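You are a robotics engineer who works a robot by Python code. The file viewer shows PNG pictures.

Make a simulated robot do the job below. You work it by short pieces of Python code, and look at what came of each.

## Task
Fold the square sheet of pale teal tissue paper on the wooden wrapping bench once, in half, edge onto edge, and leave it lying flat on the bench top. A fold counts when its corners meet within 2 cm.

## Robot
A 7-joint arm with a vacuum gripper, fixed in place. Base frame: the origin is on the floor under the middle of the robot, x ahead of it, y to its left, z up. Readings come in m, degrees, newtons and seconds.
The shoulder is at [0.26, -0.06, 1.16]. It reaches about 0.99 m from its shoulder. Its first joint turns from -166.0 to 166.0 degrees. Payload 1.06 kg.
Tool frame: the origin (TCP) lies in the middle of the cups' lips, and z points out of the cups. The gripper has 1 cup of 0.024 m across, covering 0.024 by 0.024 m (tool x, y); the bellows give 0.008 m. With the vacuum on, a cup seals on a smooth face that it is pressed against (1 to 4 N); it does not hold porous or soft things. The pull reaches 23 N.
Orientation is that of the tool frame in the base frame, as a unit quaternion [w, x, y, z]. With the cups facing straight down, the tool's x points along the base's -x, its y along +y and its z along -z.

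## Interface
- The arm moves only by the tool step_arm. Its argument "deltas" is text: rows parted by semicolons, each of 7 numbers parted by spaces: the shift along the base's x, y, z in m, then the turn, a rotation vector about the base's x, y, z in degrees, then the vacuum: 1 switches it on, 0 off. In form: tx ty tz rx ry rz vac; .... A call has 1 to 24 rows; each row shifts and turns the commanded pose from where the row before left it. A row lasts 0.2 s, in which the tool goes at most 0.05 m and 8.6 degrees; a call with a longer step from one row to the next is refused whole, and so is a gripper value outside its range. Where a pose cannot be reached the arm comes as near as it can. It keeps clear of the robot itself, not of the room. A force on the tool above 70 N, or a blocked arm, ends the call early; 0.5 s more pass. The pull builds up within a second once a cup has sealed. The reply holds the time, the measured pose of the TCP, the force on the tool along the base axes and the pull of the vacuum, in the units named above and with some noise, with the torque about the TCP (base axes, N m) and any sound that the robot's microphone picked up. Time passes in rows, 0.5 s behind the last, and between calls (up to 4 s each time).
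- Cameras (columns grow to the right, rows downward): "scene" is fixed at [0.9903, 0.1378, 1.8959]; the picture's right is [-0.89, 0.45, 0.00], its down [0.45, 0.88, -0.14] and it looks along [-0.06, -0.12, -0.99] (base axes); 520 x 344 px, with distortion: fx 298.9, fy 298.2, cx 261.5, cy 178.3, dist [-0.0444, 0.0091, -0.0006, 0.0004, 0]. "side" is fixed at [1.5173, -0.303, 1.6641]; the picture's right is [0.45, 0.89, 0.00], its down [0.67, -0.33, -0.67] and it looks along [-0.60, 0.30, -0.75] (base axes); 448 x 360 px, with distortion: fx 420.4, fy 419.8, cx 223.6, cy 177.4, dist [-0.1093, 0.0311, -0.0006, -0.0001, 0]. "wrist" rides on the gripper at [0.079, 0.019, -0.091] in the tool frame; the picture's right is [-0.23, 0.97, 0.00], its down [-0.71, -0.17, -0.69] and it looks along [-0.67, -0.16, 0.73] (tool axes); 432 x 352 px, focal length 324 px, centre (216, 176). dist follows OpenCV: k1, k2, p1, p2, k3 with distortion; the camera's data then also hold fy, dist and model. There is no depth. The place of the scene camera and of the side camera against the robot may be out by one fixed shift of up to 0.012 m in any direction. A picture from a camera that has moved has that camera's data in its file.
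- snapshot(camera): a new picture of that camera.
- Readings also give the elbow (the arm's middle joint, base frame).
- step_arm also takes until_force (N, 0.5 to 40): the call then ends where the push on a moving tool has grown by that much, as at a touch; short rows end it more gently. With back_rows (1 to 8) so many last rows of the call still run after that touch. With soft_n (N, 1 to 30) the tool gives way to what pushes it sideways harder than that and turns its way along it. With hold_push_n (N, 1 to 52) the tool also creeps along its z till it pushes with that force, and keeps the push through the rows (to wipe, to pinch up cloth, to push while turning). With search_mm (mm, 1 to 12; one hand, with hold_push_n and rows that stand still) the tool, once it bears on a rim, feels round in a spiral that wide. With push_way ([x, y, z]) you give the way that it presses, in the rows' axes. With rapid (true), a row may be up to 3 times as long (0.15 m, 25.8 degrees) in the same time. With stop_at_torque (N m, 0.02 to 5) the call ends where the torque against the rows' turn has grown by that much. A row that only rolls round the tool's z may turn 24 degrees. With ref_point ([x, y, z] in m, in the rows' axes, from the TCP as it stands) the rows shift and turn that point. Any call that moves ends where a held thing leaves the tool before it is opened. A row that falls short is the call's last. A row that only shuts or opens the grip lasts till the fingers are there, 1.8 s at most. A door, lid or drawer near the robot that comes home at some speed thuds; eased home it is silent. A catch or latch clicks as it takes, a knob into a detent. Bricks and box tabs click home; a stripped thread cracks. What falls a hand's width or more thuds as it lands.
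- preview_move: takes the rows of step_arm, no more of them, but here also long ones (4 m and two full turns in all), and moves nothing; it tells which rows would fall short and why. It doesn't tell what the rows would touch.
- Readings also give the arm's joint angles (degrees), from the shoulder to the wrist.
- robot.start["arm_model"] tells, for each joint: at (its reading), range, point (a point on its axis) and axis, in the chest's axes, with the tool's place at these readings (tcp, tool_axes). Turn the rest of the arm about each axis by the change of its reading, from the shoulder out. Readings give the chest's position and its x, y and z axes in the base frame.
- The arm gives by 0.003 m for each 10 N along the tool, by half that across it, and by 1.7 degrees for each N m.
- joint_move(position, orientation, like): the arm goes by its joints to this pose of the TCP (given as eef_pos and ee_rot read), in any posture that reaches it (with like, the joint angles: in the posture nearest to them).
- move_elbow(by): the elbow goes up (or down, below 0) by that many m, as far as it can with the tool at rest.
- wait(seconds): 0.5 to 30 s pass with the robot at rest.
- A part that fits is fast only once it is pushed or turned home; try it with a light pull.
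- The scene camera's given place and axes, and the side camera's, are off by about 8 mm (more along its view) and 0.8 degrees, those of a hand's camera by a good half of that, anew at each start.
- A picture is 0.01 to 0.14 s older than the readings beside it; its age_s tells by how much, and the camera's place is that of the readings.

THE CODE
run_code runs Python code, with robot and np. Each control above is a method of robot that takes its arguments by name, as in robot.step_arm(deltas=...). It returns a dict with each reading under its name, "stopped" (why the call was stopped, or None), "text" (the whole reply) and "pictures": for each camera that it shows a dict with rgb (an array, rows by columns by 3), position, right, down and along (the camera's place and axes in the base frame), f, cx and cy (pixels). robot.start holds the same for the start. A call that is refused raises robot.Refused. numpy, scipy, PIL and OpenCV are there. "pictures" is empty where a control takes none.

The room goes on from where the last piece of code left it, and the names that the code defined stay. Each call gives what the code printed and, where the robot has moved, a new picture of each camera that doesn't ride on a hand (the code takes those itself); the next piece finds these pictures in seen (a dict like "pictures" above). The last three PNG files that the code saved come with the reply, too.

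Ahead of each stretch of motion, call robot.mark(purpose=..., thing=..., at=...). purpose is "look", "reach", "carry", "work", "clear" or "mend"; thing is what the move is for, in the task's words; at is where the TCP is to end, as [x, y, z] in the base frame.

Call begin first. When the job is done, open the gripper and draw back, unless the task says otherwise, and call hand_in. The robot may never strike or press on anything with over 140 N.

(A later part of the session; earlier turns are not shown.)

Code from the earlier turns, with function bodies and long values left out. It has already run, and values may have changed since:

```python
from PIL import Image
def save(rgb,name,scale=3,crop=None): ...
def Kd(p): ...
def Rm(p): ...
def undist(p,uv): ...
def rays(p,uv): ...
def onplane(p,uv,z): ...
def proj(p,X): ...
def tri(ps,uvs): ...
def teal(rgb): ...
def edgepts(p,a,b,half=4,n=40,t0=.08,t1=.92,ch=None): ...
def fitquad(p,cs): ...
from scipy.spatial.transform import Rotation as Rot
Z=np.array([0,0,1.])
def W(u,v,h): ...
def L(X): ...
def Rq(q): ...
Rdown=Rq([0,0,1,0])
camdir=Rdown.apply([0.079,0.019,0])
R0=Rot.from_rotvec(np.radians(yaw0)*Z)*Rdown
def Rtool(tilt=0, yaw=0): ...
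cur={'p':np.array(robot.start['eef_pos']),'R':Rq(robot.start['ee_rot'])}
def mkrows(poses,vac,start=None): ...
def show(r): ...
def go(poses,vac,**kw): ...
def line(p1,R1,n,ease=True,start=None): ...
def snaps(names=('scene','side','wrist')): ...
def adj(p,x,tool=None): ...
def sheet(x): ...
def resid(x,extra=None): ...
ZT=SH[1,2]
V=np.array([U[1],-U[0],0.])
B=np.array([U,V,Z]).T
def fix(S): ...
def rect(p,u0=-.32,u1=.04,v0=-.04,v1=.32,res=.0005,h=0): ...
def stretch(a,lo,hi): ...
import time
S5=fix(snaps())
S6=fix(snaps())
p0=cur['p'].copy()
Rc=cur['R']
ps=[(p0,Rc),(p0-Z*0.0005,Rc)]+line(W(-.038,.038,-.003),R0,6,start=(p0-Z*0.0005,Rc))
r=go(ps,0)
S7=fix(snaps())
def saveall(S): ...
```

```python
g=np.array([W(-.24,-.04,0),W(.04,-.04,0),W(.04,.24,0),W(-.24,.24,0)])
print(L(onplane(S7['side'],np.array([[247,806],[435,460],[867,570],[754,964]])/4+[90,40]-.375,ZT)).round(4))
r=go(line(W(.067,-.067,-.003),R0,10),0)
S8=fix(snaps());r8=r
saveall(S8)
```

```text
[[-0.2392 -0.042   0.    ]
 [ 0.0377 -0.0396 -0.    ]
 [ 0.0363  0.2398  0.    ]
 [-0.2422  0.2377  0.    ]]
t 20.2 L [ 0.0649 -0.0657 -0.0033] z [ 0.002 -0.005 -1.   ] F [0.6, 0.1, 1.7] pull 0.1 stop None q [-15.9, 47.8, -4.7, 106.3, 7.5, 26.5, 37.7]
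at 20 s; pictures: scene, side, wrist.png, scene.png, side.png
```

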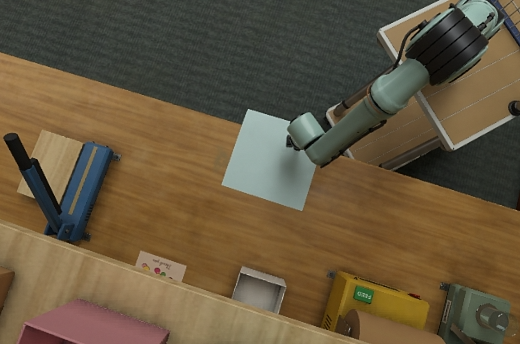

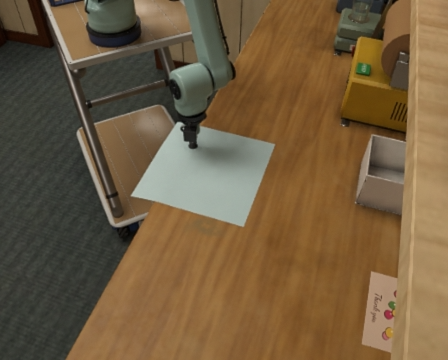

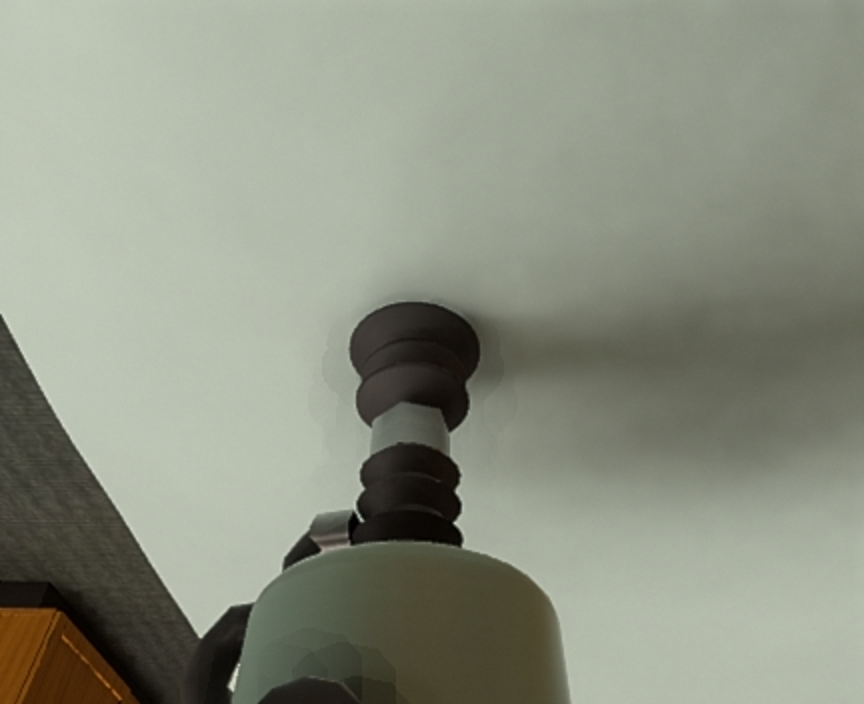

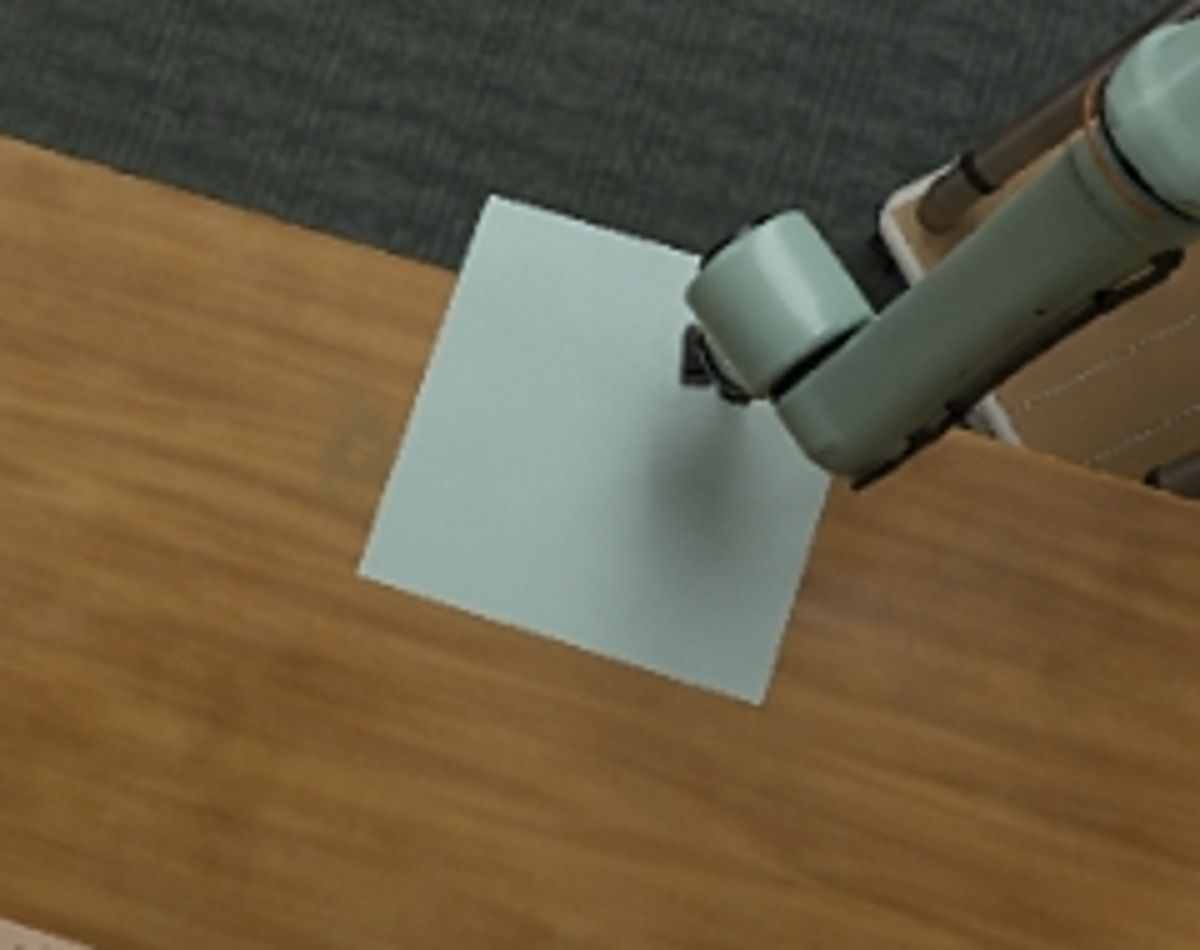

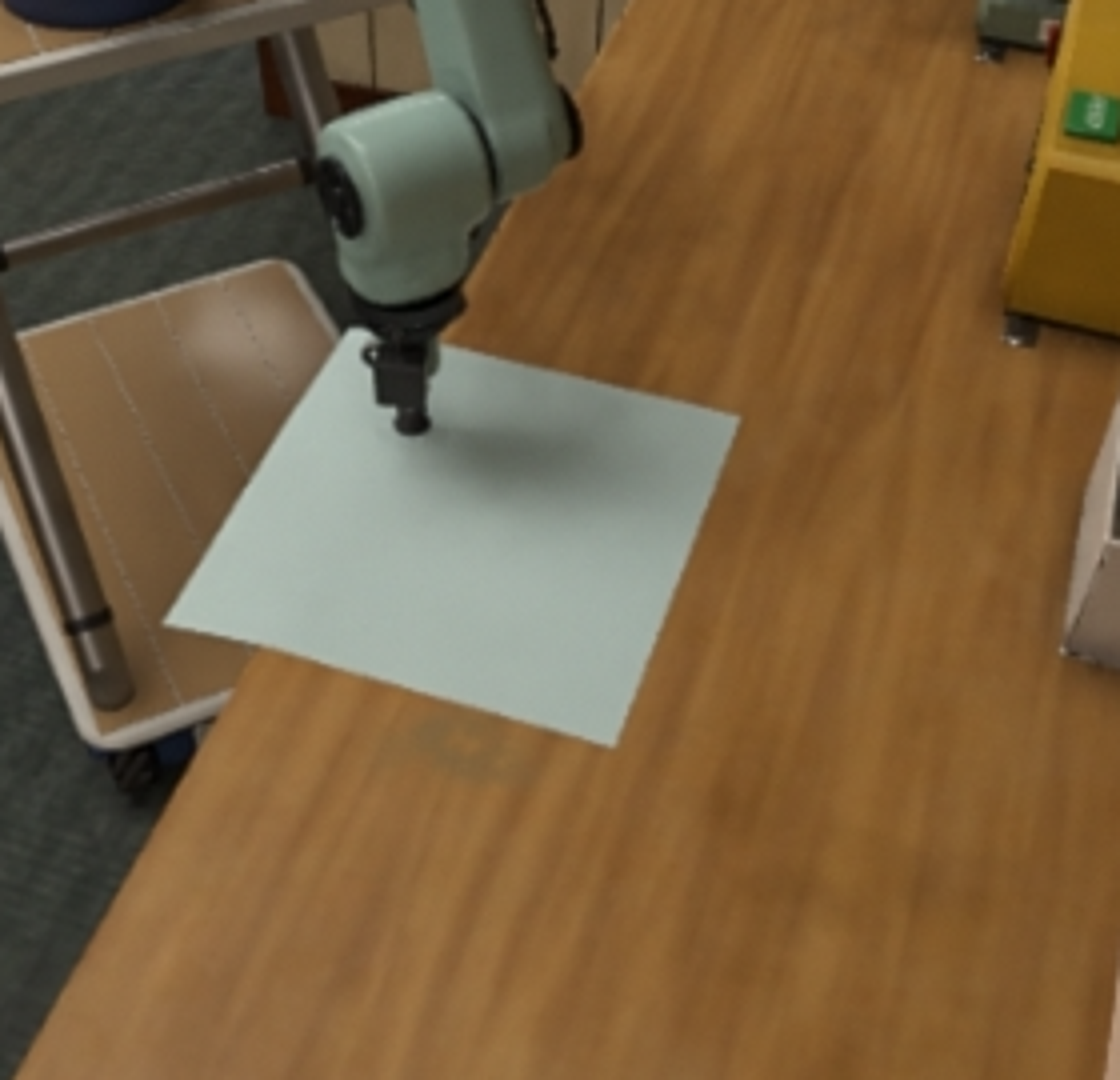

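```python
def sc2(uv): return np.array(uv)/5+[150,70]-.4
def sd2(uv): return np.array(uv)/4+[90,40]-.375
for nm,a,b in (('A',(491,194),(163,625)),('D',(358,573),(616,747)),('C',(762,704),(741,417))):
    X,rr=tri([S8['scene'],S8['side']],[sc2(a),sd2(b)]);print(nm,L(X).round(4),np.round(rr,4))
# profile of the -u side edge
e=edgepts(S8['side'],sd2((163,625)),sd2((616,747)),half=5,n=30,t0=.02,t1=.98,ch=np.asarray(S8['side']['rgb'],float)[...,2])
es=edgepts(S8['scene'],sc2((491,194)),sc2((358,573)),half=4,n=30,t0=.02,t1=.98)
Ls=L(onplane(S8['scene'],es,ZT));print(Ls[::3].round(4))
k=np.polyfit(Ls[10:,1],Ls[10:,0],1);print(k)
rr=rays(S8['side'],e)@B;o=L(S8['side']['position'])
t=(k[0]*o[1]+k[1]-o[0])/(rr[:,0]-k[0]*rr[:,1]);print((o+rr*t[:,None]).round(4))
save(S8['side']['rgb'],'a.png',8,(120,110,280,235))
a_=np.asarray(S8['side']['rgb']);save(stretch(a_,140,200),'b.png',8,(120,110,280,235))
```

```text
A [-0.1344 -0.1475 -0.0102] [0.0006 0.0006]
D [-0.1365  0.1322 -0.0015] [0.0011 0.0011]
C [ 0.144   0.134  -0.0029] [0.0009 0.0009]
[[-1.343e-01 -1.390e-01  0.000e+00]
 [-1.351e-01 -1.108e-01 -0.000e+00]
 [-1.360e-01 -8.280e-02  0.000e+00]
 [-1.366e-01 -5.500e-02  0.000e+00]
 [-1.362e-01 -2.730e-02 -0.000e+00]
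 [-1.368e-01  1.000e-04  0.000e+00]
 [-1.367e-01  2.740e-02  0.000e+00]
 [-1.369e-01  5.440e-02  0.000e+00]
 [-1.374e-01  8.130e-02  0.000e+00]
 [-1.371e-01  1.080e-01  0.000e+00]]
[-0.00584763 -0.13665229]
[[-1.358e-01 -1.395e-01 -7.200e-03]
 [-1.359e-01 -1.291e-01 -5.400e-03]
 [-1.360e-01 -1.188e-01 -3.900e-03]
 [-1.360e-01 -1.088e-01 -2.700e-03]
 [-1.361e-01 -9.890e-02 -1.800e-03]
 [-1.361e-01 -8.940e-02 -2.200e-03]
 [-1.362e-01 -7.930e-02 -2.000e-04]
 [-1.362e-01 -6.960e-02  6.000e-04]
 [-1.363e-01 -6.010e-02  1.000e-03]
 [-1.364e-01 -5.100e-02  2.000e-04]
 [-1.364e-01 -4.170e-02 -2.000e-04]
 [-1.365e-01 -3.240e-02 -1.000e-04]
 [-1.365e-01 -2.330e-02 -6.000e-04]
 [-1.366e-01 -1.400e-02 -4.000e-04]
 [-1.366e-01 -4.900e-03 -6.000e-04]
 [-1.367e-01  4.400e-03  3.000e-04]
 [-1.367e-01  1.330e-02 -8.000e-04]
 [-1.368e-01  2.240e-02 -6.000e-04]
 [-1.368e-01  3.140e-02 -6.000e-04]
 [-1.369e-01  4.040e-02 -1.000e-04]
 [-1.369e-01  4.930e-02 -3.000e-04]
 [-1.370e-01  5.820e-02 -5.000e-04]
 [-1.370e-01  6.710e-02 -5.000e-04]
 [-1.371e-01  7.590e-02 -9.000e-04]
 [-1.371e-01  8.470e-02 -8.000e-04]
 [-1.372e-01  9.350e-02 -8.000e-04]
 [-1.373e-01  1.022e-01 -7.000e-04]
 [-1.373e-01  1.109e-01 -5.000e-04]
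 [-1.374e-01  1.195e-01 -1.600e-03]
 [-1.374e-01  1.282e-01 -1.100e-03]]
at 20 s; pictures: a.png, b.png
```

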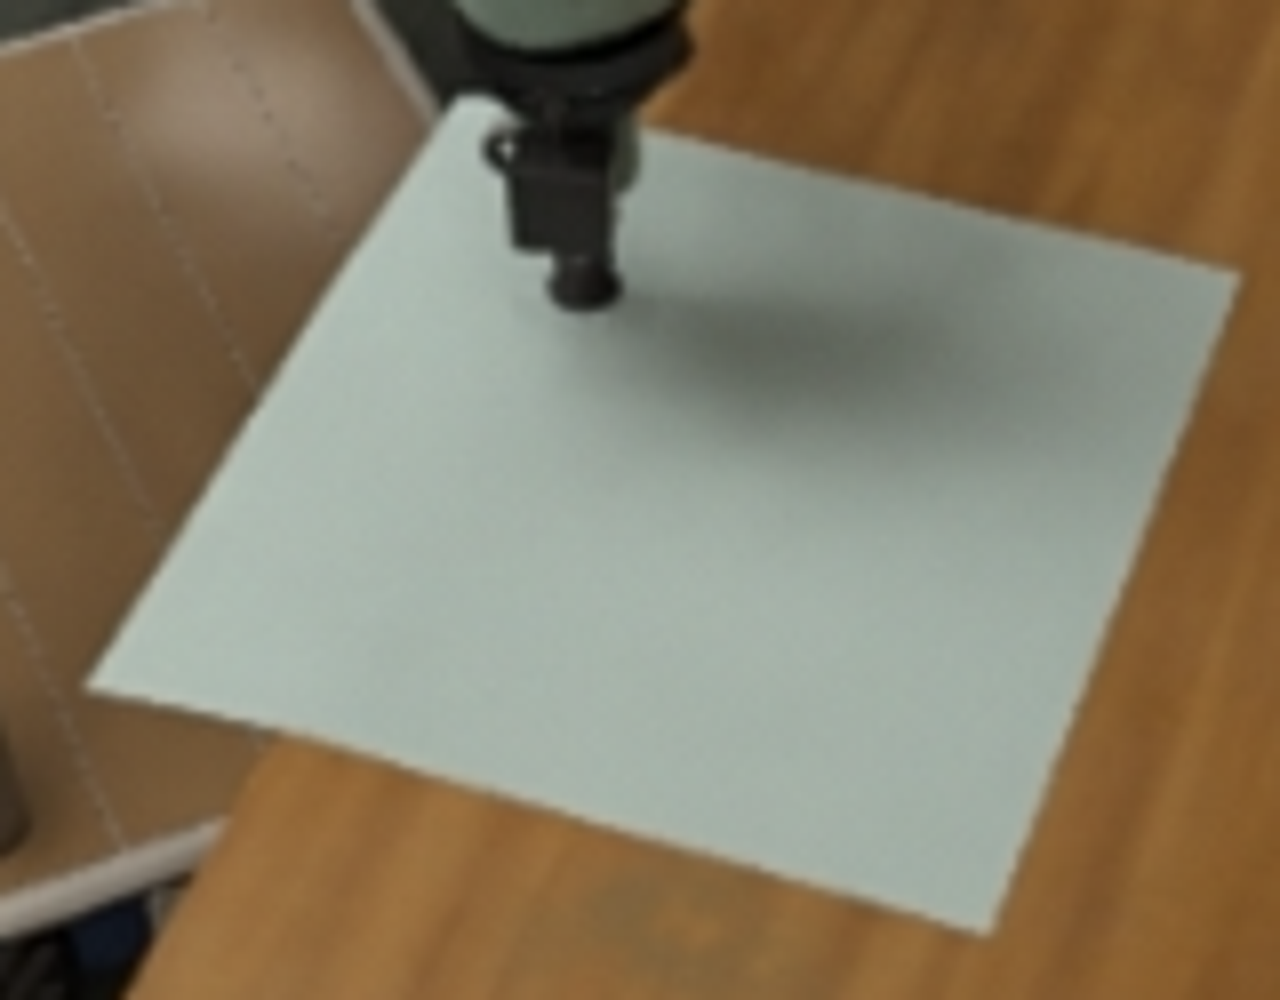

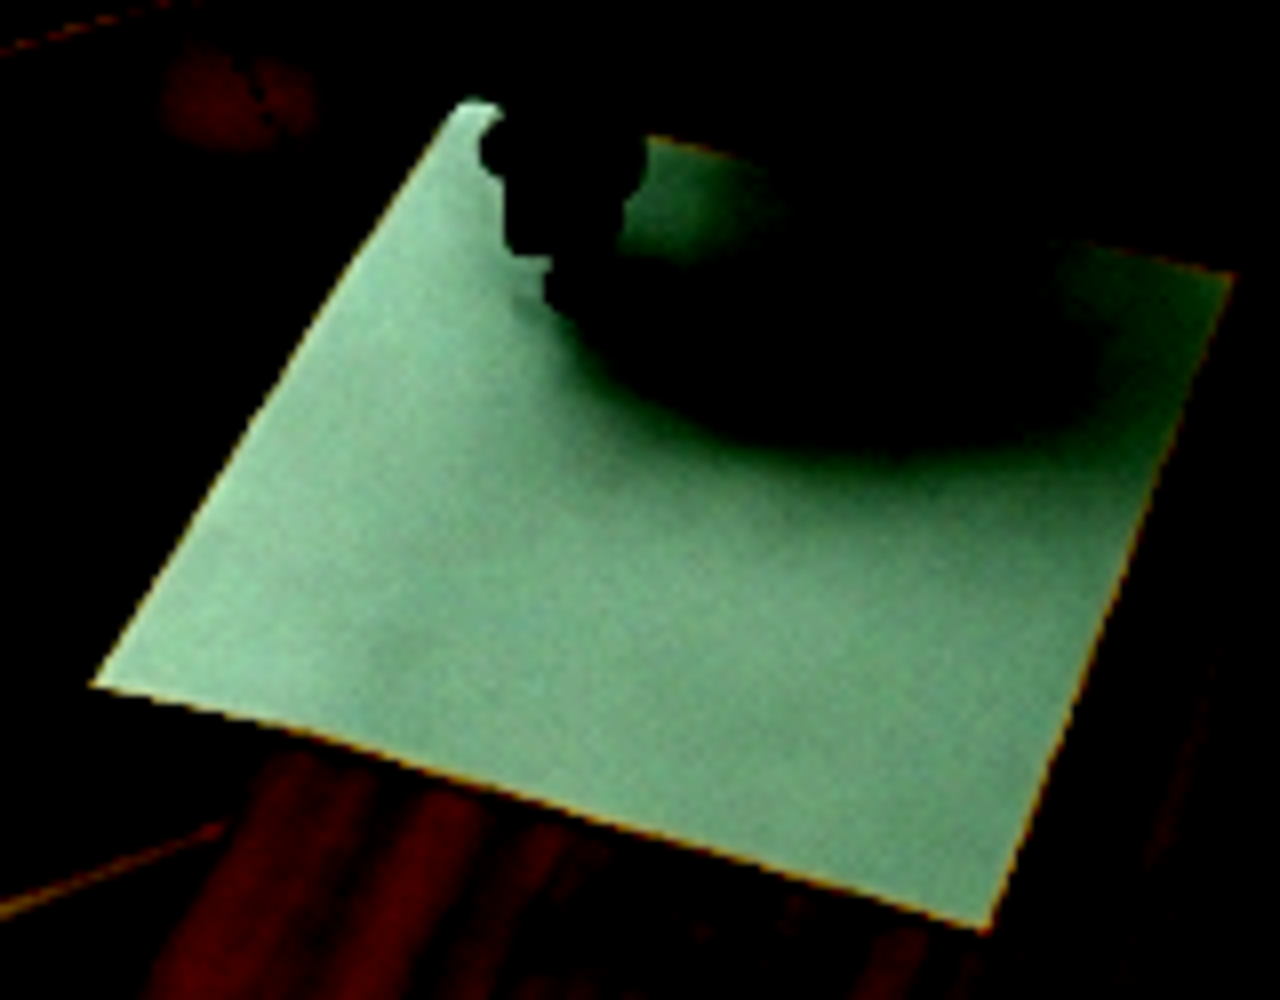

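```python
S9=fix(snaps())
def edge3d(S):
    out=[]
    e=edgepts(S['side'],sd2((163,625)),sd2((352,328)),half=5,n=24,t0=.03,t1=.95)
    rr=rays(S['side'],e)@B;o=L(S['side']['position'])
    t=(-0.1465-o[1])/rr[:,1];return o+rr*t[:,None]
print(edge3d(S8)[:,[0,2]].round(4).tolist());print(edge3d(S9)[:,[0,2]].round(4).tolist())
e=edgepts(S9['wrist'],(2,162),(90,312),half=8,n=16,t0=.02,t1=.98,ch=np.asarray(S9['wrist']['rgb'],float)[...,1])
rr=rays(S9['wrist'],e)@B;o=L(S9['wrist']['position']);t=(-0.1465-o[1])/rr[:,1];print((o+rr*t[:,None]).round(4))
saveall(S9)
```

```text
[[-0.1305, -0.0041], [-0.1191, -0.0072], [-0.1093, -0.0068], [-0.0994, -0.0067], [-0.0889, -0.0072], [-0.079, -0.0065], [-0.0682, -0.0073], [-0.0584, -0.0061], [-0.0481, -0.0055], [-0.0374, -0.0054], [-0.0265, -0.0054], [-0.0153, -0.0056], [-0.0037, -0.0061], [0.0069, -0.005], [0.0181, -0.0045], [0.0297, -0.0045], [0.0417, -0.0047], [0.0539, -0.0051], [0.0668, -0.0062], [0.08, -0.0073], [0.0931, -0.008], [0.1058, -0.008], [0.1186, -0.0079], [0.1257, -0.0006]]
[[-0.1306, -0.0039], [-0.1189, -0.0075], [-0.1094, -0.0066], [-0.0993, -0.0068], [-0.0888, -0.0074], [-0.079, -0.0066], [-0.0683, -0.0071], [-0.0583, -0.0062], [-0.0481, -0.0055], [-0.0371, -0.0058], [-0.0265, -0.0053], [-0.0151, -0.0058], [-0.0036, -0.0062], [0.007, -0.0052], [0.0182, -0.0047], [0.0297, -0.0045], [0.0416, -0.0047], [0.0537, -0.0049], [0.067, -0.0064], [0.0799, -0.0072], [0.093, -0.0079], [0.1055, -0.0076], [0.1187, -0.0081], [0.1257, -0.0005]]
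[[ 0.0632 -0.1465 -0.0068]
 [ 0.0581 -0.1465 -0.0063]
 [ 0.0528 -0.1465 -0.006 ]
 [ 0.0471 -0.1465 -0.0059]
 [ 0.0412 -0.1465 -0.0054]
 [ 0.0347 -0.1465 -0.0055]
 [ 0.0276 -0.1465 -0.0056]
 [ 0.0202 -0.1465 -0.0058]
 [ 0.0122 -0.1465 -0.006 ]
 [ 0.0034 -0.1465 -0.0063]
 [-0.0056 -0.1465 -0.0063]
 [-0.0156 -0.1465 -0.0066]
 [-0.0262 -0.1465 -0.0066]
 [-0.0382 -0.1465 -0.0071]
 [-0.0505 -0.1465 -0.0071]
 [-0.0652 -0.1465 -0.0079]]
at 20 s; pictures: wrist.png, scene.png, side.png
```

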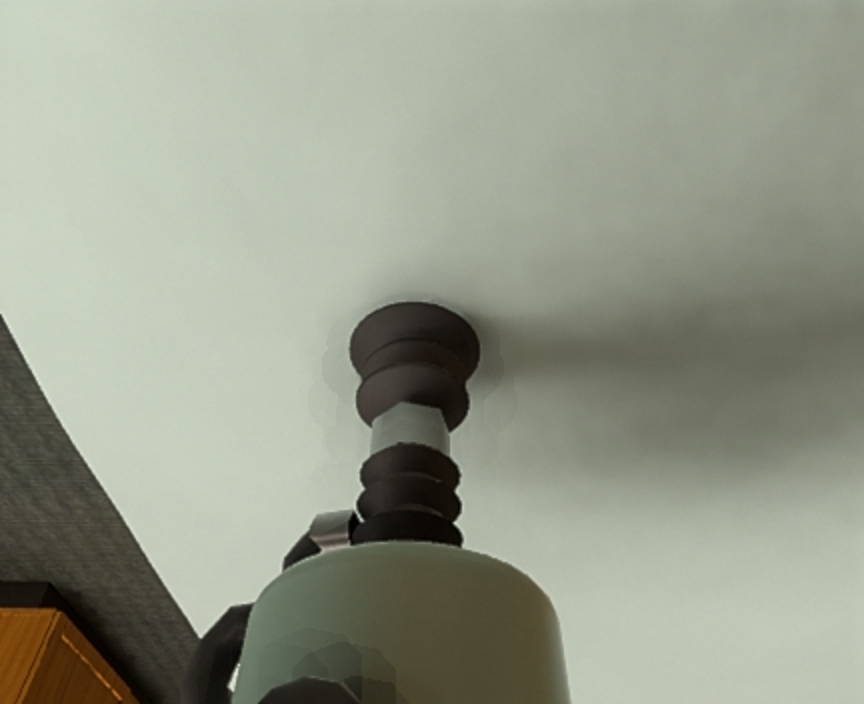

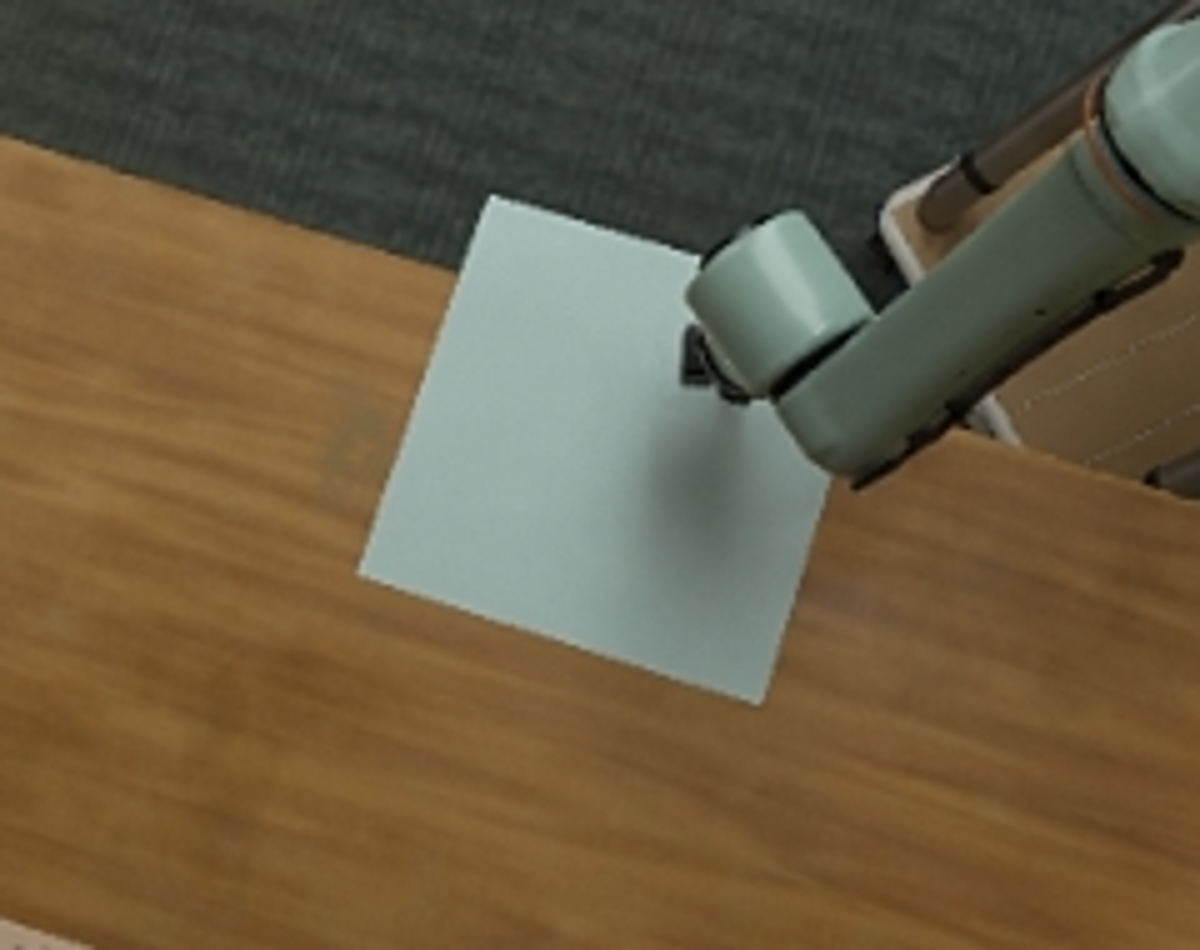

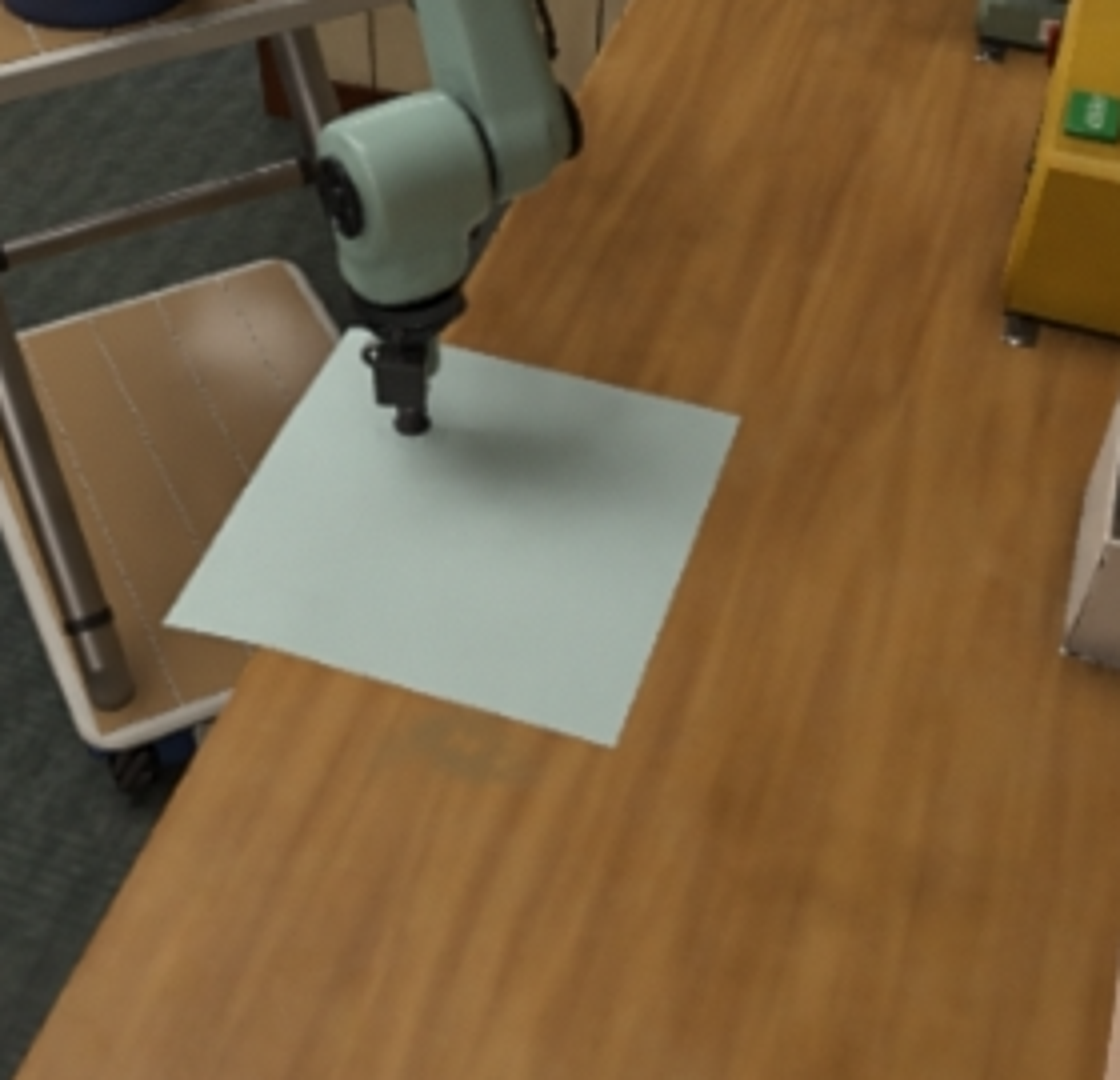

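```python
src=r'''
import numpy as np, scipy.sparse as sp, scipy.linalg as sla
class Sheet:
    # quasi-static shell; units: m, forces in (weight per area) * m^2
    def __init__(s,N=8,ell=.072,mub=.4,muf=1.,yld=9.,u0=-.136,v0=-.1475,alt=False,ve=-.082,side=.28):
        s.N=N;s.mub=mub;s.muf=muf;s.yld=yld;s.ve=ve;d=side/N;s.d=d
        g=np.arange(N+1)*d;uu,vv=np.meshgrid(g,g);s.X=np.c_[uu.ravel()+u0,vv.ravel()+v0,np.zeros(uu.size)];s.M=np.c_[uu.ravel(),vv.ravel()]
        I=lambda i,j:j*(N+1)+i;T=[]
        for j in range(N):
            for i in range(N):
                if alt and (i+j)%2: T+=[(I(i,j),I(i+1,j),I(i,j+1)),(I(i+1,j),I(i+1,j+1),I(i,j+1))]
                else: T+=[(I(i,j),I(i+1,j),I(i+1,j+1)),(I(i,j),I(i+1,j+1),I(i,j+1))]
        s.T=np.array(T);E={}
        for t in T:
            for k in range(3): E.setdefault(tuple(sorted((t[k],t[(k+1)%3]))),[]).append((t[k],t[(k+1)%3],t[(k+2)%3]))
        s.E=np.array(list(E));s.L0=np.linalg.norm(s.X[s.E[:,0]]-s.X[s.E[:,1]],axis=1)
        s.H=np.array([(v[0][0],v[0][1],v[0][2],v[1][2]) for v in E.values() if len(v)==2])
        le=np.linalg.norm(s.X[s.H[:,0]]-s.X[s.H[:,1]],axis=1)
        s.kb=ell**3*np.where(le>1.1*d,2.,1.);s.th0=np.zeros(len(s.H));s.thp=np.zeros(len(s.H))
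        s.m=np.zeros(len(s.X));np.add.at(s.m,s.T.ravel(),d*d/6);s.n=len(s.X)
        s.ks=3000.;s.kc=30.;s.visc=.3
        s.Sf=s.samples(np.arange(.105,.1751,.0035),np.arange(0,.1751,.0035))
        s.Sb=s.samples(g,np.arange(0,side+1e-6,d/4));s.wb=np.ones(s.Sb.shape[0])/4
        s.anch={};s.pose=None
    def samples(s,us,vs):
        R=[];d=s.d;P=np.array([(u,v) for v in vs for u in us]);A=np.zeros((len(P),s.n))
        for t in s.T:
            a,b,c=s.M[t];w=np.linalg.solve(np.array([b-a,c-a]).T,(P-a).T).T;ok=(w>-1e-7).all(1)&(w.sum(1)<1+1e-7)
            A[ok]=0;A[np.ix_(ok,t)]=np.c_[1-w[ok].sum(1),w[ok]]
        s.lastP=P;return A
    def hinge(s,X,grad=True):
        x0,x1,x2,x3=(X[s.H[:,k]] for k in range(4));e=x1-x0;le=np.linalg.norm(e,axis=1)[:,None]
        n1=np.cross(e,x2-x0);n2=np.cross(x3-x0,e)
        th=np.arctan2((np.cross(n1,n2)*e/le).sum(1),(n1*n2).sum(1));th=s.thp+(th-s.thp+np.pi)%(2*np.pi)-np.pi
        if not grad: return th
        a1=n1/(n1*n1).sum(1)[:,None];a2=n2/(n2*n2).sum(1)[:,None];dot=lambda a:(a*e).sum(1)[:,None]/le
        G=np.stack([-dot(x2-x1)*a1-dot(x3-x1)*a2,dot(x2-x0)*a1+dot(x3-x0)*a2,-le*a1,-le*a2],1)
        return th,G
    @staticmethod
    def toolsdf(P,pose):
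        p,R=pose;q=(P-p)@R;r=np.hypot(q[:,0],q[:,1])+1e-12;best=np.full(len(P),9.);nb=np.zeros((len(P),3))
        for rad,z0,z1 in((.012,-.012,0),(.009,-.05,-.01),(.021,-.105,-.05),(.036,-.13,-.105),(.045,-.24,-.13)):
            a=r-rad;zc=(z0+z1)/2;b=abs(q[:,2]-zc)-(z1-z0)/2;ap=np.maximum(a,0);bp=np.maximum(b,0);o=np.hypot(ap,bp)
            dd=o+np.minimum(np.maximum(a,b),0)-.0025;ins=o==0
            nr=np.where(ins,a>b,ap/(o+1e-15));nz=np.where(ins,a<=b,bp/(o+1e-15))*np.sign(q[:,2]-zc)
            k=dd<best;best[k]=dd[k];nb[k]=np.c_[nr*q[:,0]/r,nr*q[:,1]/r,nz][k]
        return best,nb@R.T
    def benchsdf(s,P):
        a=s.ve-P[:,1];b=P[:,2]+.002;ap=np.maximum(a,0);bp=np.maximum(b,0);o=np.hypot(ap,bp);ins=o==0
        dd=o+np.minimum(np.maximum(a,b),0)-.002
        return dd,np.c_[0*a,-np.where(ins,a>b,ap/(o+1e-15)),np.where(ins,a<=b,bp/(o+1e-15))]
    def energy(s,X,Xp,pose,fr,full=True):
        n=s.n;dX=X-Xp;E=(s.m*X[:,2]).sum()+.5*s.visc*(s.m[:,None]*dX*dX).sum()/.01
        e=X[s.E[:,1]]-X[s.E[:,0]];l=np.linalg.norm(e,axis=1);E+=.5*s.ks*((l-s.L0)**2).sum()
        if full:
            g=s.visc*s.m[:,None]*dX/.01;g[:,2]+=s.m;Hs=np.zeros((n,n,3,3));ii=np.arange(n);Hs[ii,ii]+=(s.visc*s.m/.01)[:,None,None]*np.eye(3)
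            t=e/l[:,None];f=s.ks*(l-s.L0)[:,None]*t;np.add.at(g,s.E[:,1],f);np.add.at(g,s.E[:,0],-f)
            tt=t[:,:,None]*t[:,None];K=s.ks*(tt+np.maximum(1-s.L0/l,0)[:,None,None]*(np.eye(3)-tt))
            for a,b,sg in((0,0,1),(1,1,1),(0,1,-1),(1,0,-1)): np.add.at(Hs,(s.E[:,a],s.E[:,b]),sg*K)
            th,G=s.hinge(X);np.add.at(g,s.H.ravel(),((s.kb*(th-s.th0))[:,None,None]*G).reshape(-1,3))
            np.add.at(Hs,(s.H[:,:,None],s.H[:,None,:]),s.kb[:,None,None,None,None]*G[:,:,None,:,None]*G[:,None,:,None,:])
            Hm=Hs.transpose(0,2,1,3).reshape(3*n,3*n).copy()
        else: th=s.hinge(X,False)
        E+=.5*(s.kb*(th-s.th0)**2).sum()
        def add(A,f,K):
            nonlocal g,Hm
            if len(A)==0: return
            g+=A.T@f
            for a in range(3):
                for b in range(3): Hm[a::3,b::3]+=A.T@(K[:,a,b,None]*A)
        cons=[]
        for A,fn,k in((s.Sb,s.benchsdf,s.kc/4),(s.Sf,lambda P:s.toolsdf(P,pose),s.kc)):
            dd,nn=fn(A@X);ok=dd<0;E+=.5*k*(dd[ok]**2).sum();cons.append((ok,-k*dd[ok],nn[ok]))
            if full: add(A[ok],(k*dd[ok])[:,None]*nn[ok],k*nn[ok][:,:,None]*nn[ok][:,None])
        ep=3e-5
        for A,muN,nn,ref in fr:
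            r=A@X-ref;r=r-(r*nn).sum(1)[:,None]*nn;a=np.sqrt((r*r).sum(1)+ep*ep);E+=(muN*a).sum()
            if full: add(A,(muN/a)[:,None]*r,(muN/a)[:,None,None]*(np.eye(3)-nn[:,:,None]*nn[:,None]))
        return (E,g.ravel(),Hm,cons) if full else E
    def step(s,pose,outer=3,inner=8):
        if s.pose is None: s.pose=pose
        Xp=s.X.copy();X=Xp.copy();cons=getattr(s,'cons',None)
        for o in range(outer):
            fr=[]
            if cons:
                ok,f,nn=cons[0];A=s.Sb[ok];fr.append((A,s.mub*f,nn,A@Xp))
                ok,f,nn=cons[1];A=s.Sf[ok];fr.append((A,s.muf*f,nn,((A@Xp-s.pose[0])@s.pose[1])@pose[1].T+pose[0]))
            for it in range(inner):
                E,g,Hm,c=s.energy(X,Xp,pose,fr);dx=-sla.solve(Hm,g,assume_a='pos').reshape(-1,3);a=min(1,.003/abs(dx).max())
                while a>1e-4 and s.energy(X+a*dx,Xp,pose,fr,False)>E: a*=.5
                X=X+a*dx
                if abs(dx).max()<1e-5: break
            cons=s.energy(X,Xp,pose,fr)[3]
        s.cons=cons;s.X=X;s.pose=pose;th=s.hinge(X,False);s.thp=th
        s.th0=np.clip(s.th0,th-s.yld,th+s.yld)
    def mid(s): return s.X[s.N//2::s.N+1]
def pose(u,v,h,pitch):
    # pitch: degrees of the tool axis below the horizontal, pointing along +v
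    c,sn=np.cos(np.radians(pitch)),np.sin(np.radians(pitch));z=np.array([0,c,-sn]);x=np.array([0,sn,c])
    return np.array([u,v,h]),np.array([x,np.cross(z,x),z]).T
'''
open('mysheet.py','w').write(src)
import importlib,sys,os
sys.path.insert(0,os.getcwd())
import mysheet;importlib.reload(mysheet)
print(os.cpu_count())
s=mysheet.Sheet()
X=s.X+np.random.randn(*s.X.shape)*.003;th,G=s.hinge(X);dX=np.random.randn(*X.shape)*1e-7
print(np.c_[s.hinge(X+dX,False)-th,(G*dX[s.H]).sum((1,2))][:4])
for ell in (.06,.07,.08):
    s=mysheet.Sheet(ell=ell);t=time.time()
    for i in range(8): s.step(mysheet.pose(0,-.3,-.1,0))
    print(ell,s.X[:9,2].round(4),time.time()-t)
```

```text
2
[[ 6.01297884e-07  6.01297469e-07]
 [-1.39610063e-05 -1.39611764e-05]
 [ 9.37046084e-06  9.37056578e-06]
 [ 1.16105324e-05  1.16104835e-05]]
0.06 [-0.0288 -0.0295 -0.0302 -0.031  -0.0318 -0.0328 -0.0339 -0.0352 -0.0367] 1.0023081302642822
0.07 [-0.02   -0.0206 -0.0212 -0.0218 -0.0224 -0.0232 -0.024  -0.025  -0.0261] 0.8337135314941406
0.08 [-0.0141 -0.0146 -0.0151 -0.0156 -0.0161 -0.0166 -0.0172 -0.0179 -0.0187] 0.6612696647644043
at 20 s; pictures: none, as the robot has not moved
```

```python
from scipy.interpolate import PchipInterpolator
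from PIL import ImageDraw
def densify(wps,ds=.003):
    wps=np.array(wps,float);d=np.r_[0,np.cumsum(np.hypot(np.linalg.norm(np.diff(wps[:,:2],axis=0),axis=1),np.diff(wps[:,2])*.0008))]
    return PchipInterpolator(d,wps)(np.linspace(0,d[-1],int(d[-1]/ds)+2))
def runsim(wps,uc=.004,**kw):
    s=mysheet.Sheet(**kw);P=densify(wps);hist=[]
    for i in range(5): s.step(mysheet.pose(uc,*P[0]))
    for p in P:
        s.step(mysheet.pose(uc,*p),outer=2,inner=5);hist.append((p,s.X.copy(),s.cons[1][1].sum()))
    return s,hist
def draw(runs,name,every=12):
    w,h=760,400;im=Image.new('RGB',(w*2,h*((len(runs)+1)//2)),'white');D=ImageDraw.Draw(im)
    for k,(lab,s,hist) in enumerate(runs):
        ox,oy=(k%2)*w,(k//2)*h;f=lambda v,z:(ox+(v+.2)*1600,oy+330-z*1600)
        D.line([f(-.082,-.03),f(-.082,0),f(.27,0)],fill='brown');D.text((ox+5,oy+5),lab,fill='black')
        for v in np.arange(-.15,.27,.05): D.text(f(v,-.01),'%.2f'%v,fill='gray')
        for i in list(range(0,len(hist),every))+[len(hist)-1]:
            p,X,F=hist[i];n=s.N+1
            for c,col in((0,(255,190,190)),(s.N,(190,190,255)),(s.N//2,(0,120,0))): D.line([f(*x[1:]) for x in X[c::n]],fill=col)
            pp,R=mysheet.pose(0,*p);D.line([f(*(pp+R@q)[1:]) for q in([.012,0,-.02],[.012,0,0],[-.012,0,0],[-.012,0,-.02])],fill='black')
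    im.save(name)
wps=[(-.12,-.035,0),(-.118,0,0),(-.11,.035,0),(-.088,.075,0),(-.05,.108,5),(0,.125,20),(.05,.11,45),(.085,.07,70),(.10,.03,85),(.10,.006,90)]
runs=[];t=time.time()
for mub in(.2,.35,.5,.8):
    s,h=runsim(wps,ell=.085,mub=mub,muf=1.2);runs.append(('mub %.2f'%mub,s,h));print(time.time()-t,s.X[[0,8,72,80]].round(3).tolist())
draw(runs,'a.png')
```

```text
16.973268270492554 [[-0.139, 0.137, 0.014], [0.136, 0.084, 0.029], [-0.083, 0.41, -0.0], [0.191, 0.355, -0.0]]
31.245550632476807 [[-0.152, 0.101, 0.003], [0.118, 0.168, 0.001], [-0.128, 0.143, -0.0], [0.152, 0.149, 0.0]]
45.414634466171265 [[-0.161, 0.093, 0.004], [0.11, 0.162, 0.001], [-0.134, 0.13, 0.0], [0.146, 0.137, 0.0]]
58.85862755775452 [[-0.163, 0.092, 0.004], [0.107, 0.161, 0.001], [-0.135, 0.13, 0.0], [0.145, 0.134, 0.0]]
at 20 s; pictures: a.png
```

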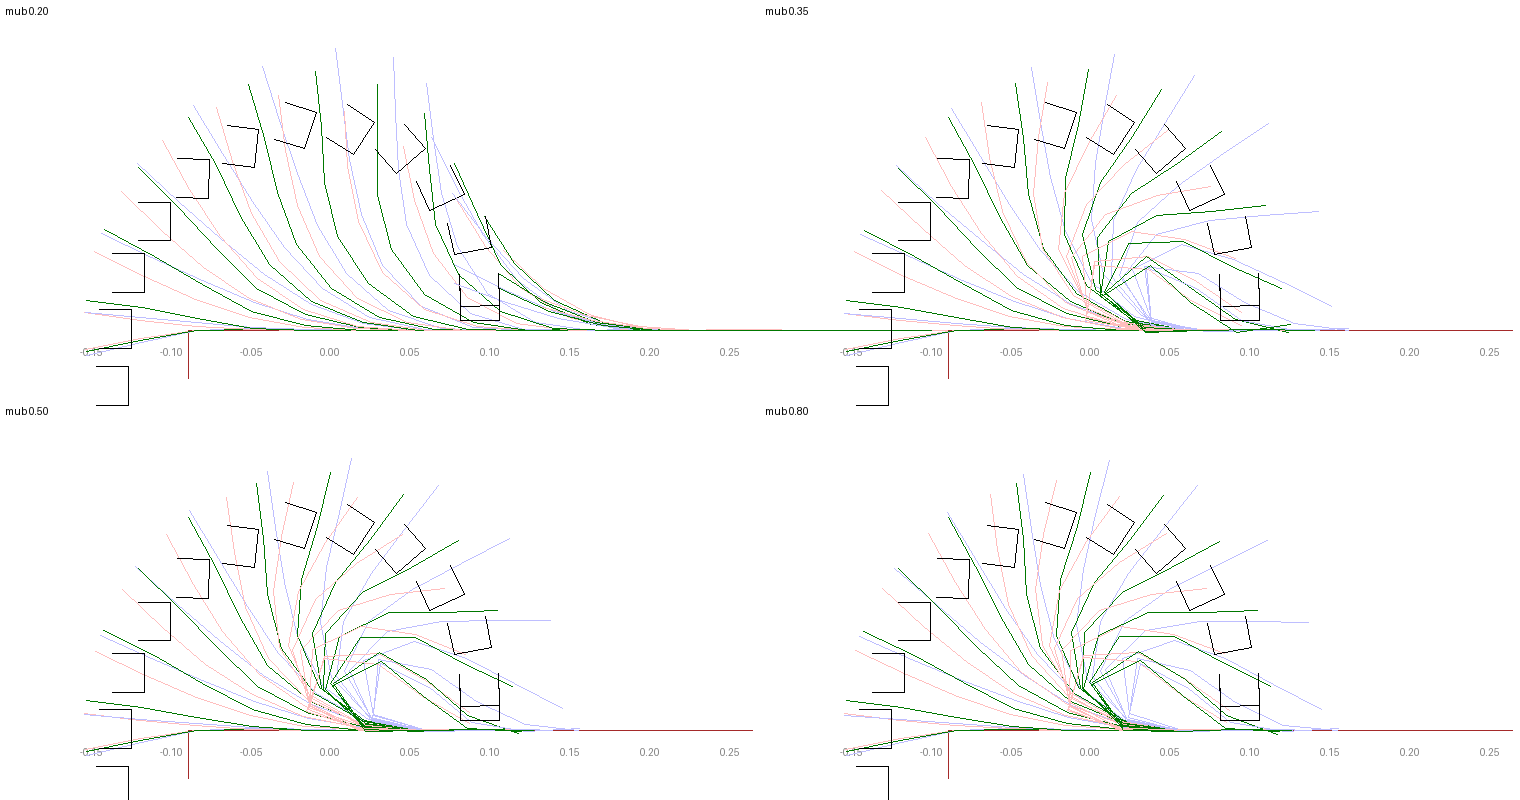

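```python
AM=robot.start['arm_model'];CH=np.array([0.2610,-0.0005,1.1595])
def fk(q):
    pts=np.array(AM['point']+[AM['tcp']],float);ax=np.array(AM['axis'],float);Rt=np.array(AM['tool_axes']).T
    for i in range(7):
        R=Rot.from_rotvec(np.radians(q[i]-AM['at'][i])*ax[i]/np.linalg.norm(ax[i])).as_matrix()
        pts[i+1:]=(pts[i+1:]-pts[i])@R.T+pts[i];ax[i+1:]=ax[i+1:]@R.T;Rt=R@Rt
    return pts+CH,ax,Rot.from_matrix(Rt)
def ik(q,p,R,n=30):
    q=np.array(q,float)
    for _ in range(n):
        pts,ax,Rt=fk(q);e=np.r_[p-pts[7],.3*(R*Rt.inv()).as_rotvec()]
        J=np.vstack([np.cross(ax,pts[7]-pts[:7]).T,.3*ax.T]);q+=np.degrees(J.T@np.linalg.solve(J@J.T+1e-4*np.eye(6),e))
    return q
print(L(fk(r8['joint angles'])[0][7]).round(4))
Rv=Rot.from_rotvec(np.arctan2(V[1],V[0])*Z-np.arctan2(camdir[1],camdir[0])*Z)*Rdown   # vertical, camera on the +v side
def Rp(pitch,yaw=0,roll=0):
    # pitch below the horizontal, cup pointing toward +v
    return Rot.from_rotvec(np.radians(yaw)*Z)*Rot.from_rotvec(np.radians(90-pitch)*np.cross(-Z,V))*Rv*Rot.from_rotvec([0,0,np.radians(roll)])
print((Rp(0).apply([0,0,1])@B).round(3),(Rp(0).apply([.079,.019,0])@B).round(3))
def spline(keys,n):
    keys=np.array(keys,float);t=keys[:,0];return PchipInterpolator(t,keys[:,1:])(np.linspace(t[0],t[-1],n+1)[1:])
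def topose(K): return [(W(*k[:3]),Rp(*k[3:])) for k in K]
# t,u,v,h,pitch,yaw,roll
K=spline([(0,.065,-.066,-.003,90,0,-90),(2,.065,-.067,.02,90,0,-88),(6,.05,-.115,.05,70,0,-66),(11,.025,-.18,.025,38,0,-35),(16,.008,-.19,-.03,8,0,-8),(19,.004,-.165,-.04,0,0,0),(22,.004,-.122,-.038,0,0,0)],22)
ps=topose(K)
print(np.degrees((Rp(90,0,-90)*cur['R'].inv()).magnitude()))
q=r8['joint angles'];pp,RR=cur['p'],cur['R']
for p,R in ps+topose([(.004,v,h,pt) for v,h,pt in wps[1:]]):
    q=ik(q,p,R);pts=fk(q)[0];print(q.round(0),L(pts[5]).round(2),L(pts[3]).round(2),round(np.linalg.norm(p-pp),3),round(np.degrees((R*RR.inv()).magnitude()),1));pp,RR=p,R
print(robot.preview_move(deltas=mkrows(ps,0))['text'])
```

```text
[ 0.0658 -0.0674 -0.0009]
[0. 1. 0.] [-0.    -0.     0.081]
0.23056510748369982
[-16.  47.  -5. 106.   8.  27.  38.] [ 0.07 -0.07  0.21] [ 0.24 -0.18  0.51] 0.013 0.8
[-16.  45.  -5. 107.   8.  28.  39.] [ 0.06 -0.07  0.22] [ 0.25 -0.19  0.52] 0.011 1.4
[-15.  44.  -5. 108.  10.  27.  39.] [ 0.06 -0.08  0.23] [ 0.24 -0.2   0.53] 0.012 3.8
[-10.  41.  -2. 111.  15.  23.  38.] [ 0.06 -0.11  0.24] [ 0.23 -0.22  0.55] 0.016 7.6
[ -2.  38.   4. 114.  21.  18.  34.] [ 0.05 -0.15  0.24] [ 0.21 -0.26  0.56] 0.018 9.4
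[  9.  37.  12. 116.  28.  14.  29.] [ 0.05 -0.18  0.24] [ 0.18 -0.29  0.56] 0.015 9.0
[ 21.  39.  23. 118.  34.  10.  23.] [ 0.05 -0.22  0.23] [ 0.15 -0.34  0.56] 0.015 8.4
[ 36.  42.  35. 120.  39.   7.  17.] [ 0.04 -0.25  0.21] [ 0.11 -0.4   0.54] 0.017 9.0
[ 50.  49.  46. 121.  42.   4.  11.] [ 0.03 -0.29  0.19] [ 0.07 -0.47  0.51] 0.017 9.2
[ 61.  57.  53. 121.  43.   3.   8.] [ 0.03 -0.31  0.17] [ 0.05 -0.54  0.47] 0.015 9.1
[ 68.  64.  58. 121.  43.   3.   6.] [ 0.02 -0.34  0.15] [ 0.04 -0.59  0.42] 0.011 8.8
[ 73.  72.  60. 120.  42.   4.   5.] [ 0.02 -0.35  0.12] [ 0.03 -0.63  0.37] 0.011 8.8
[ 77.  80.  61. 118.  42.   8.   5.] [ 0.02 -0.37  0.09] [ 0.04 -0.66  0.31] 0.014 9.1
[ 80.  86.  61. 115.  41.  13.   5.] [ 0.01 -0.38  0.05] [ 0.04 -0.67  0.27] 0.014 8.7
[ 81.  91.  60. 112.  41.  18.   6.] [ 0.01 -0.38  0.02] [ 0.05 -0.68  0.23] 0.012 7.7
[ 82.  94.  59. 109.  41.  23.   8.] [ 0.01 -0.39 -0.  ] [ 0.05 -0.69  0.21] 0.008 6.0
[ 82.  97.  59. 107.  42.  26.  10.] [ 0.01 -0.38 -0.02] [ 0.06 -0.68  0.19] 0.007 5.1
[ 81.  99.  59. 105.  42.  29.  11.] [ 0.   -0.37 -0.03] [ 0.06 -0.68  0.17] 0.01 4.3
[ 80. 101.  59. 104.  42.  29.  12.] [ 0.   -0.36 -0.04] [ 0.05 -0.67  0.16] 0.011 1.8
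[ 78. 102.  60. 103.  43.  28.  11.] [ 0.   -0.35 -0.04] [ 0.05 -0.66  0.16] 0.012 0.0
[ 77. 102.  61. 102.  43.  27.  11.] [ 0.   -0.34 -0.04] [ 0.05 -0.65  0.15] 0.015 0.0
[ 75. 103.  62. 102.  44.  26.  10.] [ 0.   -0.32 -0.04] [ 0.04 -0.64  0.15] 0.017 0.0
[ 76. 100.  65. 105.  46.  23.  11.] [ 0.   -0.32 -0.  ] [ 0.04 -0.64  0.17] 0.038 0.0
[ 75.  98.  68. 108.  48.  20.  12.] [ 0.   -0.31  0.03] [ 0.03 -0.64  0.19] 0.036 0.0
[ 74.  96.  72. 109.  52.  16.  12.] [ 0.   -0.29  0.07] [ 0.03 -0.63  0.2 ] 0.046 0.0
[ 68.  91.  76. 108.  56.   9.  14.] [ 0.   -0.25  0.13] [ 0.01 -0.6   0.24] 0.05 5.0
[ 56.  73.  69. 104.  64.   4.  24.] [ 0.   -0.19  0.19] [ 0.01 -0.51  0.37] 0.053 15.0
[13. 45. 21. 94. 57. 20. 69.] [ 0.   -0.09  0.25] [ 0.14 -0.29  0.53] 0.052 25.0
[-16.  52.  -8.  80.  31.  36. 110.] [0.   0.02 0.26] [ 0.23 -0.17  0.49] 0.053 25.0
[-23.  62. -16.  67.  21.  49. 123.] [0.   0.08 0.23] [ 0.25 -0.12  0.42] 0.043 15.0
[-23.  66. -17.  63.  19.  53. 127.] [0.  0.1 0.2] [ 0.25 -0.11  0.39] 0.024 5.0
every row is in reach
at 20 s; pictures: scene, side
```

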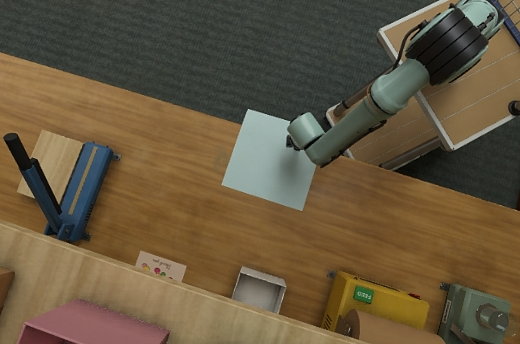

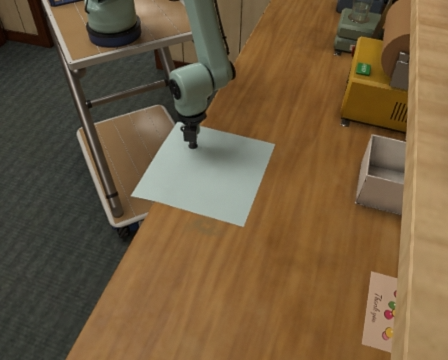

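```python
K=spline([(0,.065,-.066,-.003,90,0,-90),(2,.065,-.067,.02,89,0,-87),(6,.052,-.11,.05,70,0,-68),(12,.025,-.18,.025,36,0,-34),(17,.008,-.19,-.03,8,0,-7),(20,.004,-.165,-.04,0,0,0),(24,.004,-.120,-.038,0,0,0)],24)
ps=topose(K)
print(max(np.degrees((b[1]*a[1].inv()).magnitude()) for a,b in zip(ps,ps[1:])))
robot.mark(purpose='reach',thing='overhanging edge of the tissue paper',at=ps[-1][0].round(4).tolist())
r=go(ps,0);print(r['text'])
S10=fix(snaps());r10=r
def saveall(S):
    save(S['wrist']['rgb'],'wrist.png',2);save(S['scene']['rgb'],'scene.png',5,(170,40,400,240));save(S['side']['rgb'],'side.png',4,(50,20,330,270))
def sc2(uv): return np.array(uv)/5+[170,40]-.4
def sd2(uv): return np.array(uv)/4+[50,20]-.375
saveall(S10)
```

```text
8.766801100344113
Traceback (most recent call last):
  File "code21", line 6, in <module>
    r=go(ps,0);print(r['text'])
  File "code4", line 24, in go
    r=robot.step_arm(deltas=mkrows(poses,vac),**kw)
Refused: row 14 steps farther than a row can; nothing moved
at 20 s; pictures: scene, side
```

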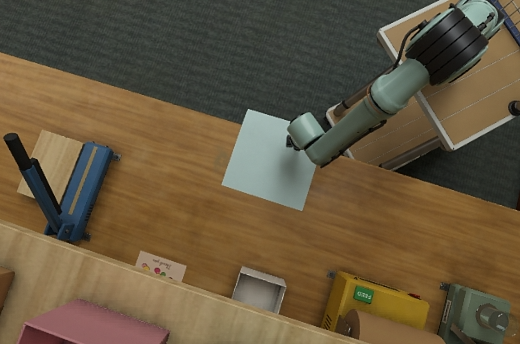

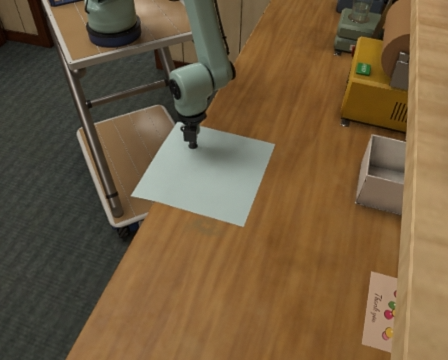

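```python
K=spline([(0,.065,-.066,-.003,90,0,-90),(2,.065,-.067,.02,89,0,-87),(6,.052,-.11,.05,70,0,-68),(12,.025,-.18,.025,38,0,-36),(17,.008,-.19,-.03,11,0,-10),(21,.004,-.158,-.04,0,0,0),(24,.004,-.120,-.038,0,0,0)],24)
ps=topose(K)
print(max(np.degrees((b[1]*a[1].inv()).magnitude()) for a,b in zip(ps,ps[1:])))
robot.mark(purpose='reach',thing='overhanging edge of the tissue paper',at=ps[-1][0].round(4).tolist())
r=go(ps,0);print(r['text'])
S10=fix(snaps());r10=r
def saveall(S):
    save(S['wrist']['rgb'],'wrist.png',2);save(S['scene']['rgb'],'scene.png',5,(170,40,400,240));save(S['side']['rgb'],'side.png',4,(50,20,330,270))
def sc2(uv): return np.array(uv)/5+[170,40]-.4
def sd2(uv): return np.array(uv)/4+[50,20]-.375
saveall(S10)
```

```text
8.325633164835834
t 25.6 L [ 0.0023 -0.1202 -0.038 ] z [ 0.004  1.    -0.002] F [0.2, 0.4, 0.1] pull 0.0 stop None q [75.5, 103.9, 63.5, 102.0, 41.1, 24.5, 13.1]
time: 25.6
eef_pos: [0.7902, -0.098, 0.8628]
ee_rot: [-0.194, 0.618, 0.345, 0.679]
contact_force: [0.2, 0.4, 0.1]
torque: [0.01, 0.03, 0.02]
pull: 0.0
joint angles: [75.5, 103.9, 63.5, 102.0, 41.1, 24.5, 13.1]
elbow: [0.3932, -0.4367, 1.0445]
joints allow a turn about the tool's z of: [180.0, -250.0]
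chest position: [0.2615, -0.0012, 1.1594]
chest axes: [[1.0, 0.0, -0.001], [0.0, 1.0, 0.001], [0.001, -0.001, 1.0]]
at 26 s; pictures: scene, side, wrist.png, scene.png, side.png
```

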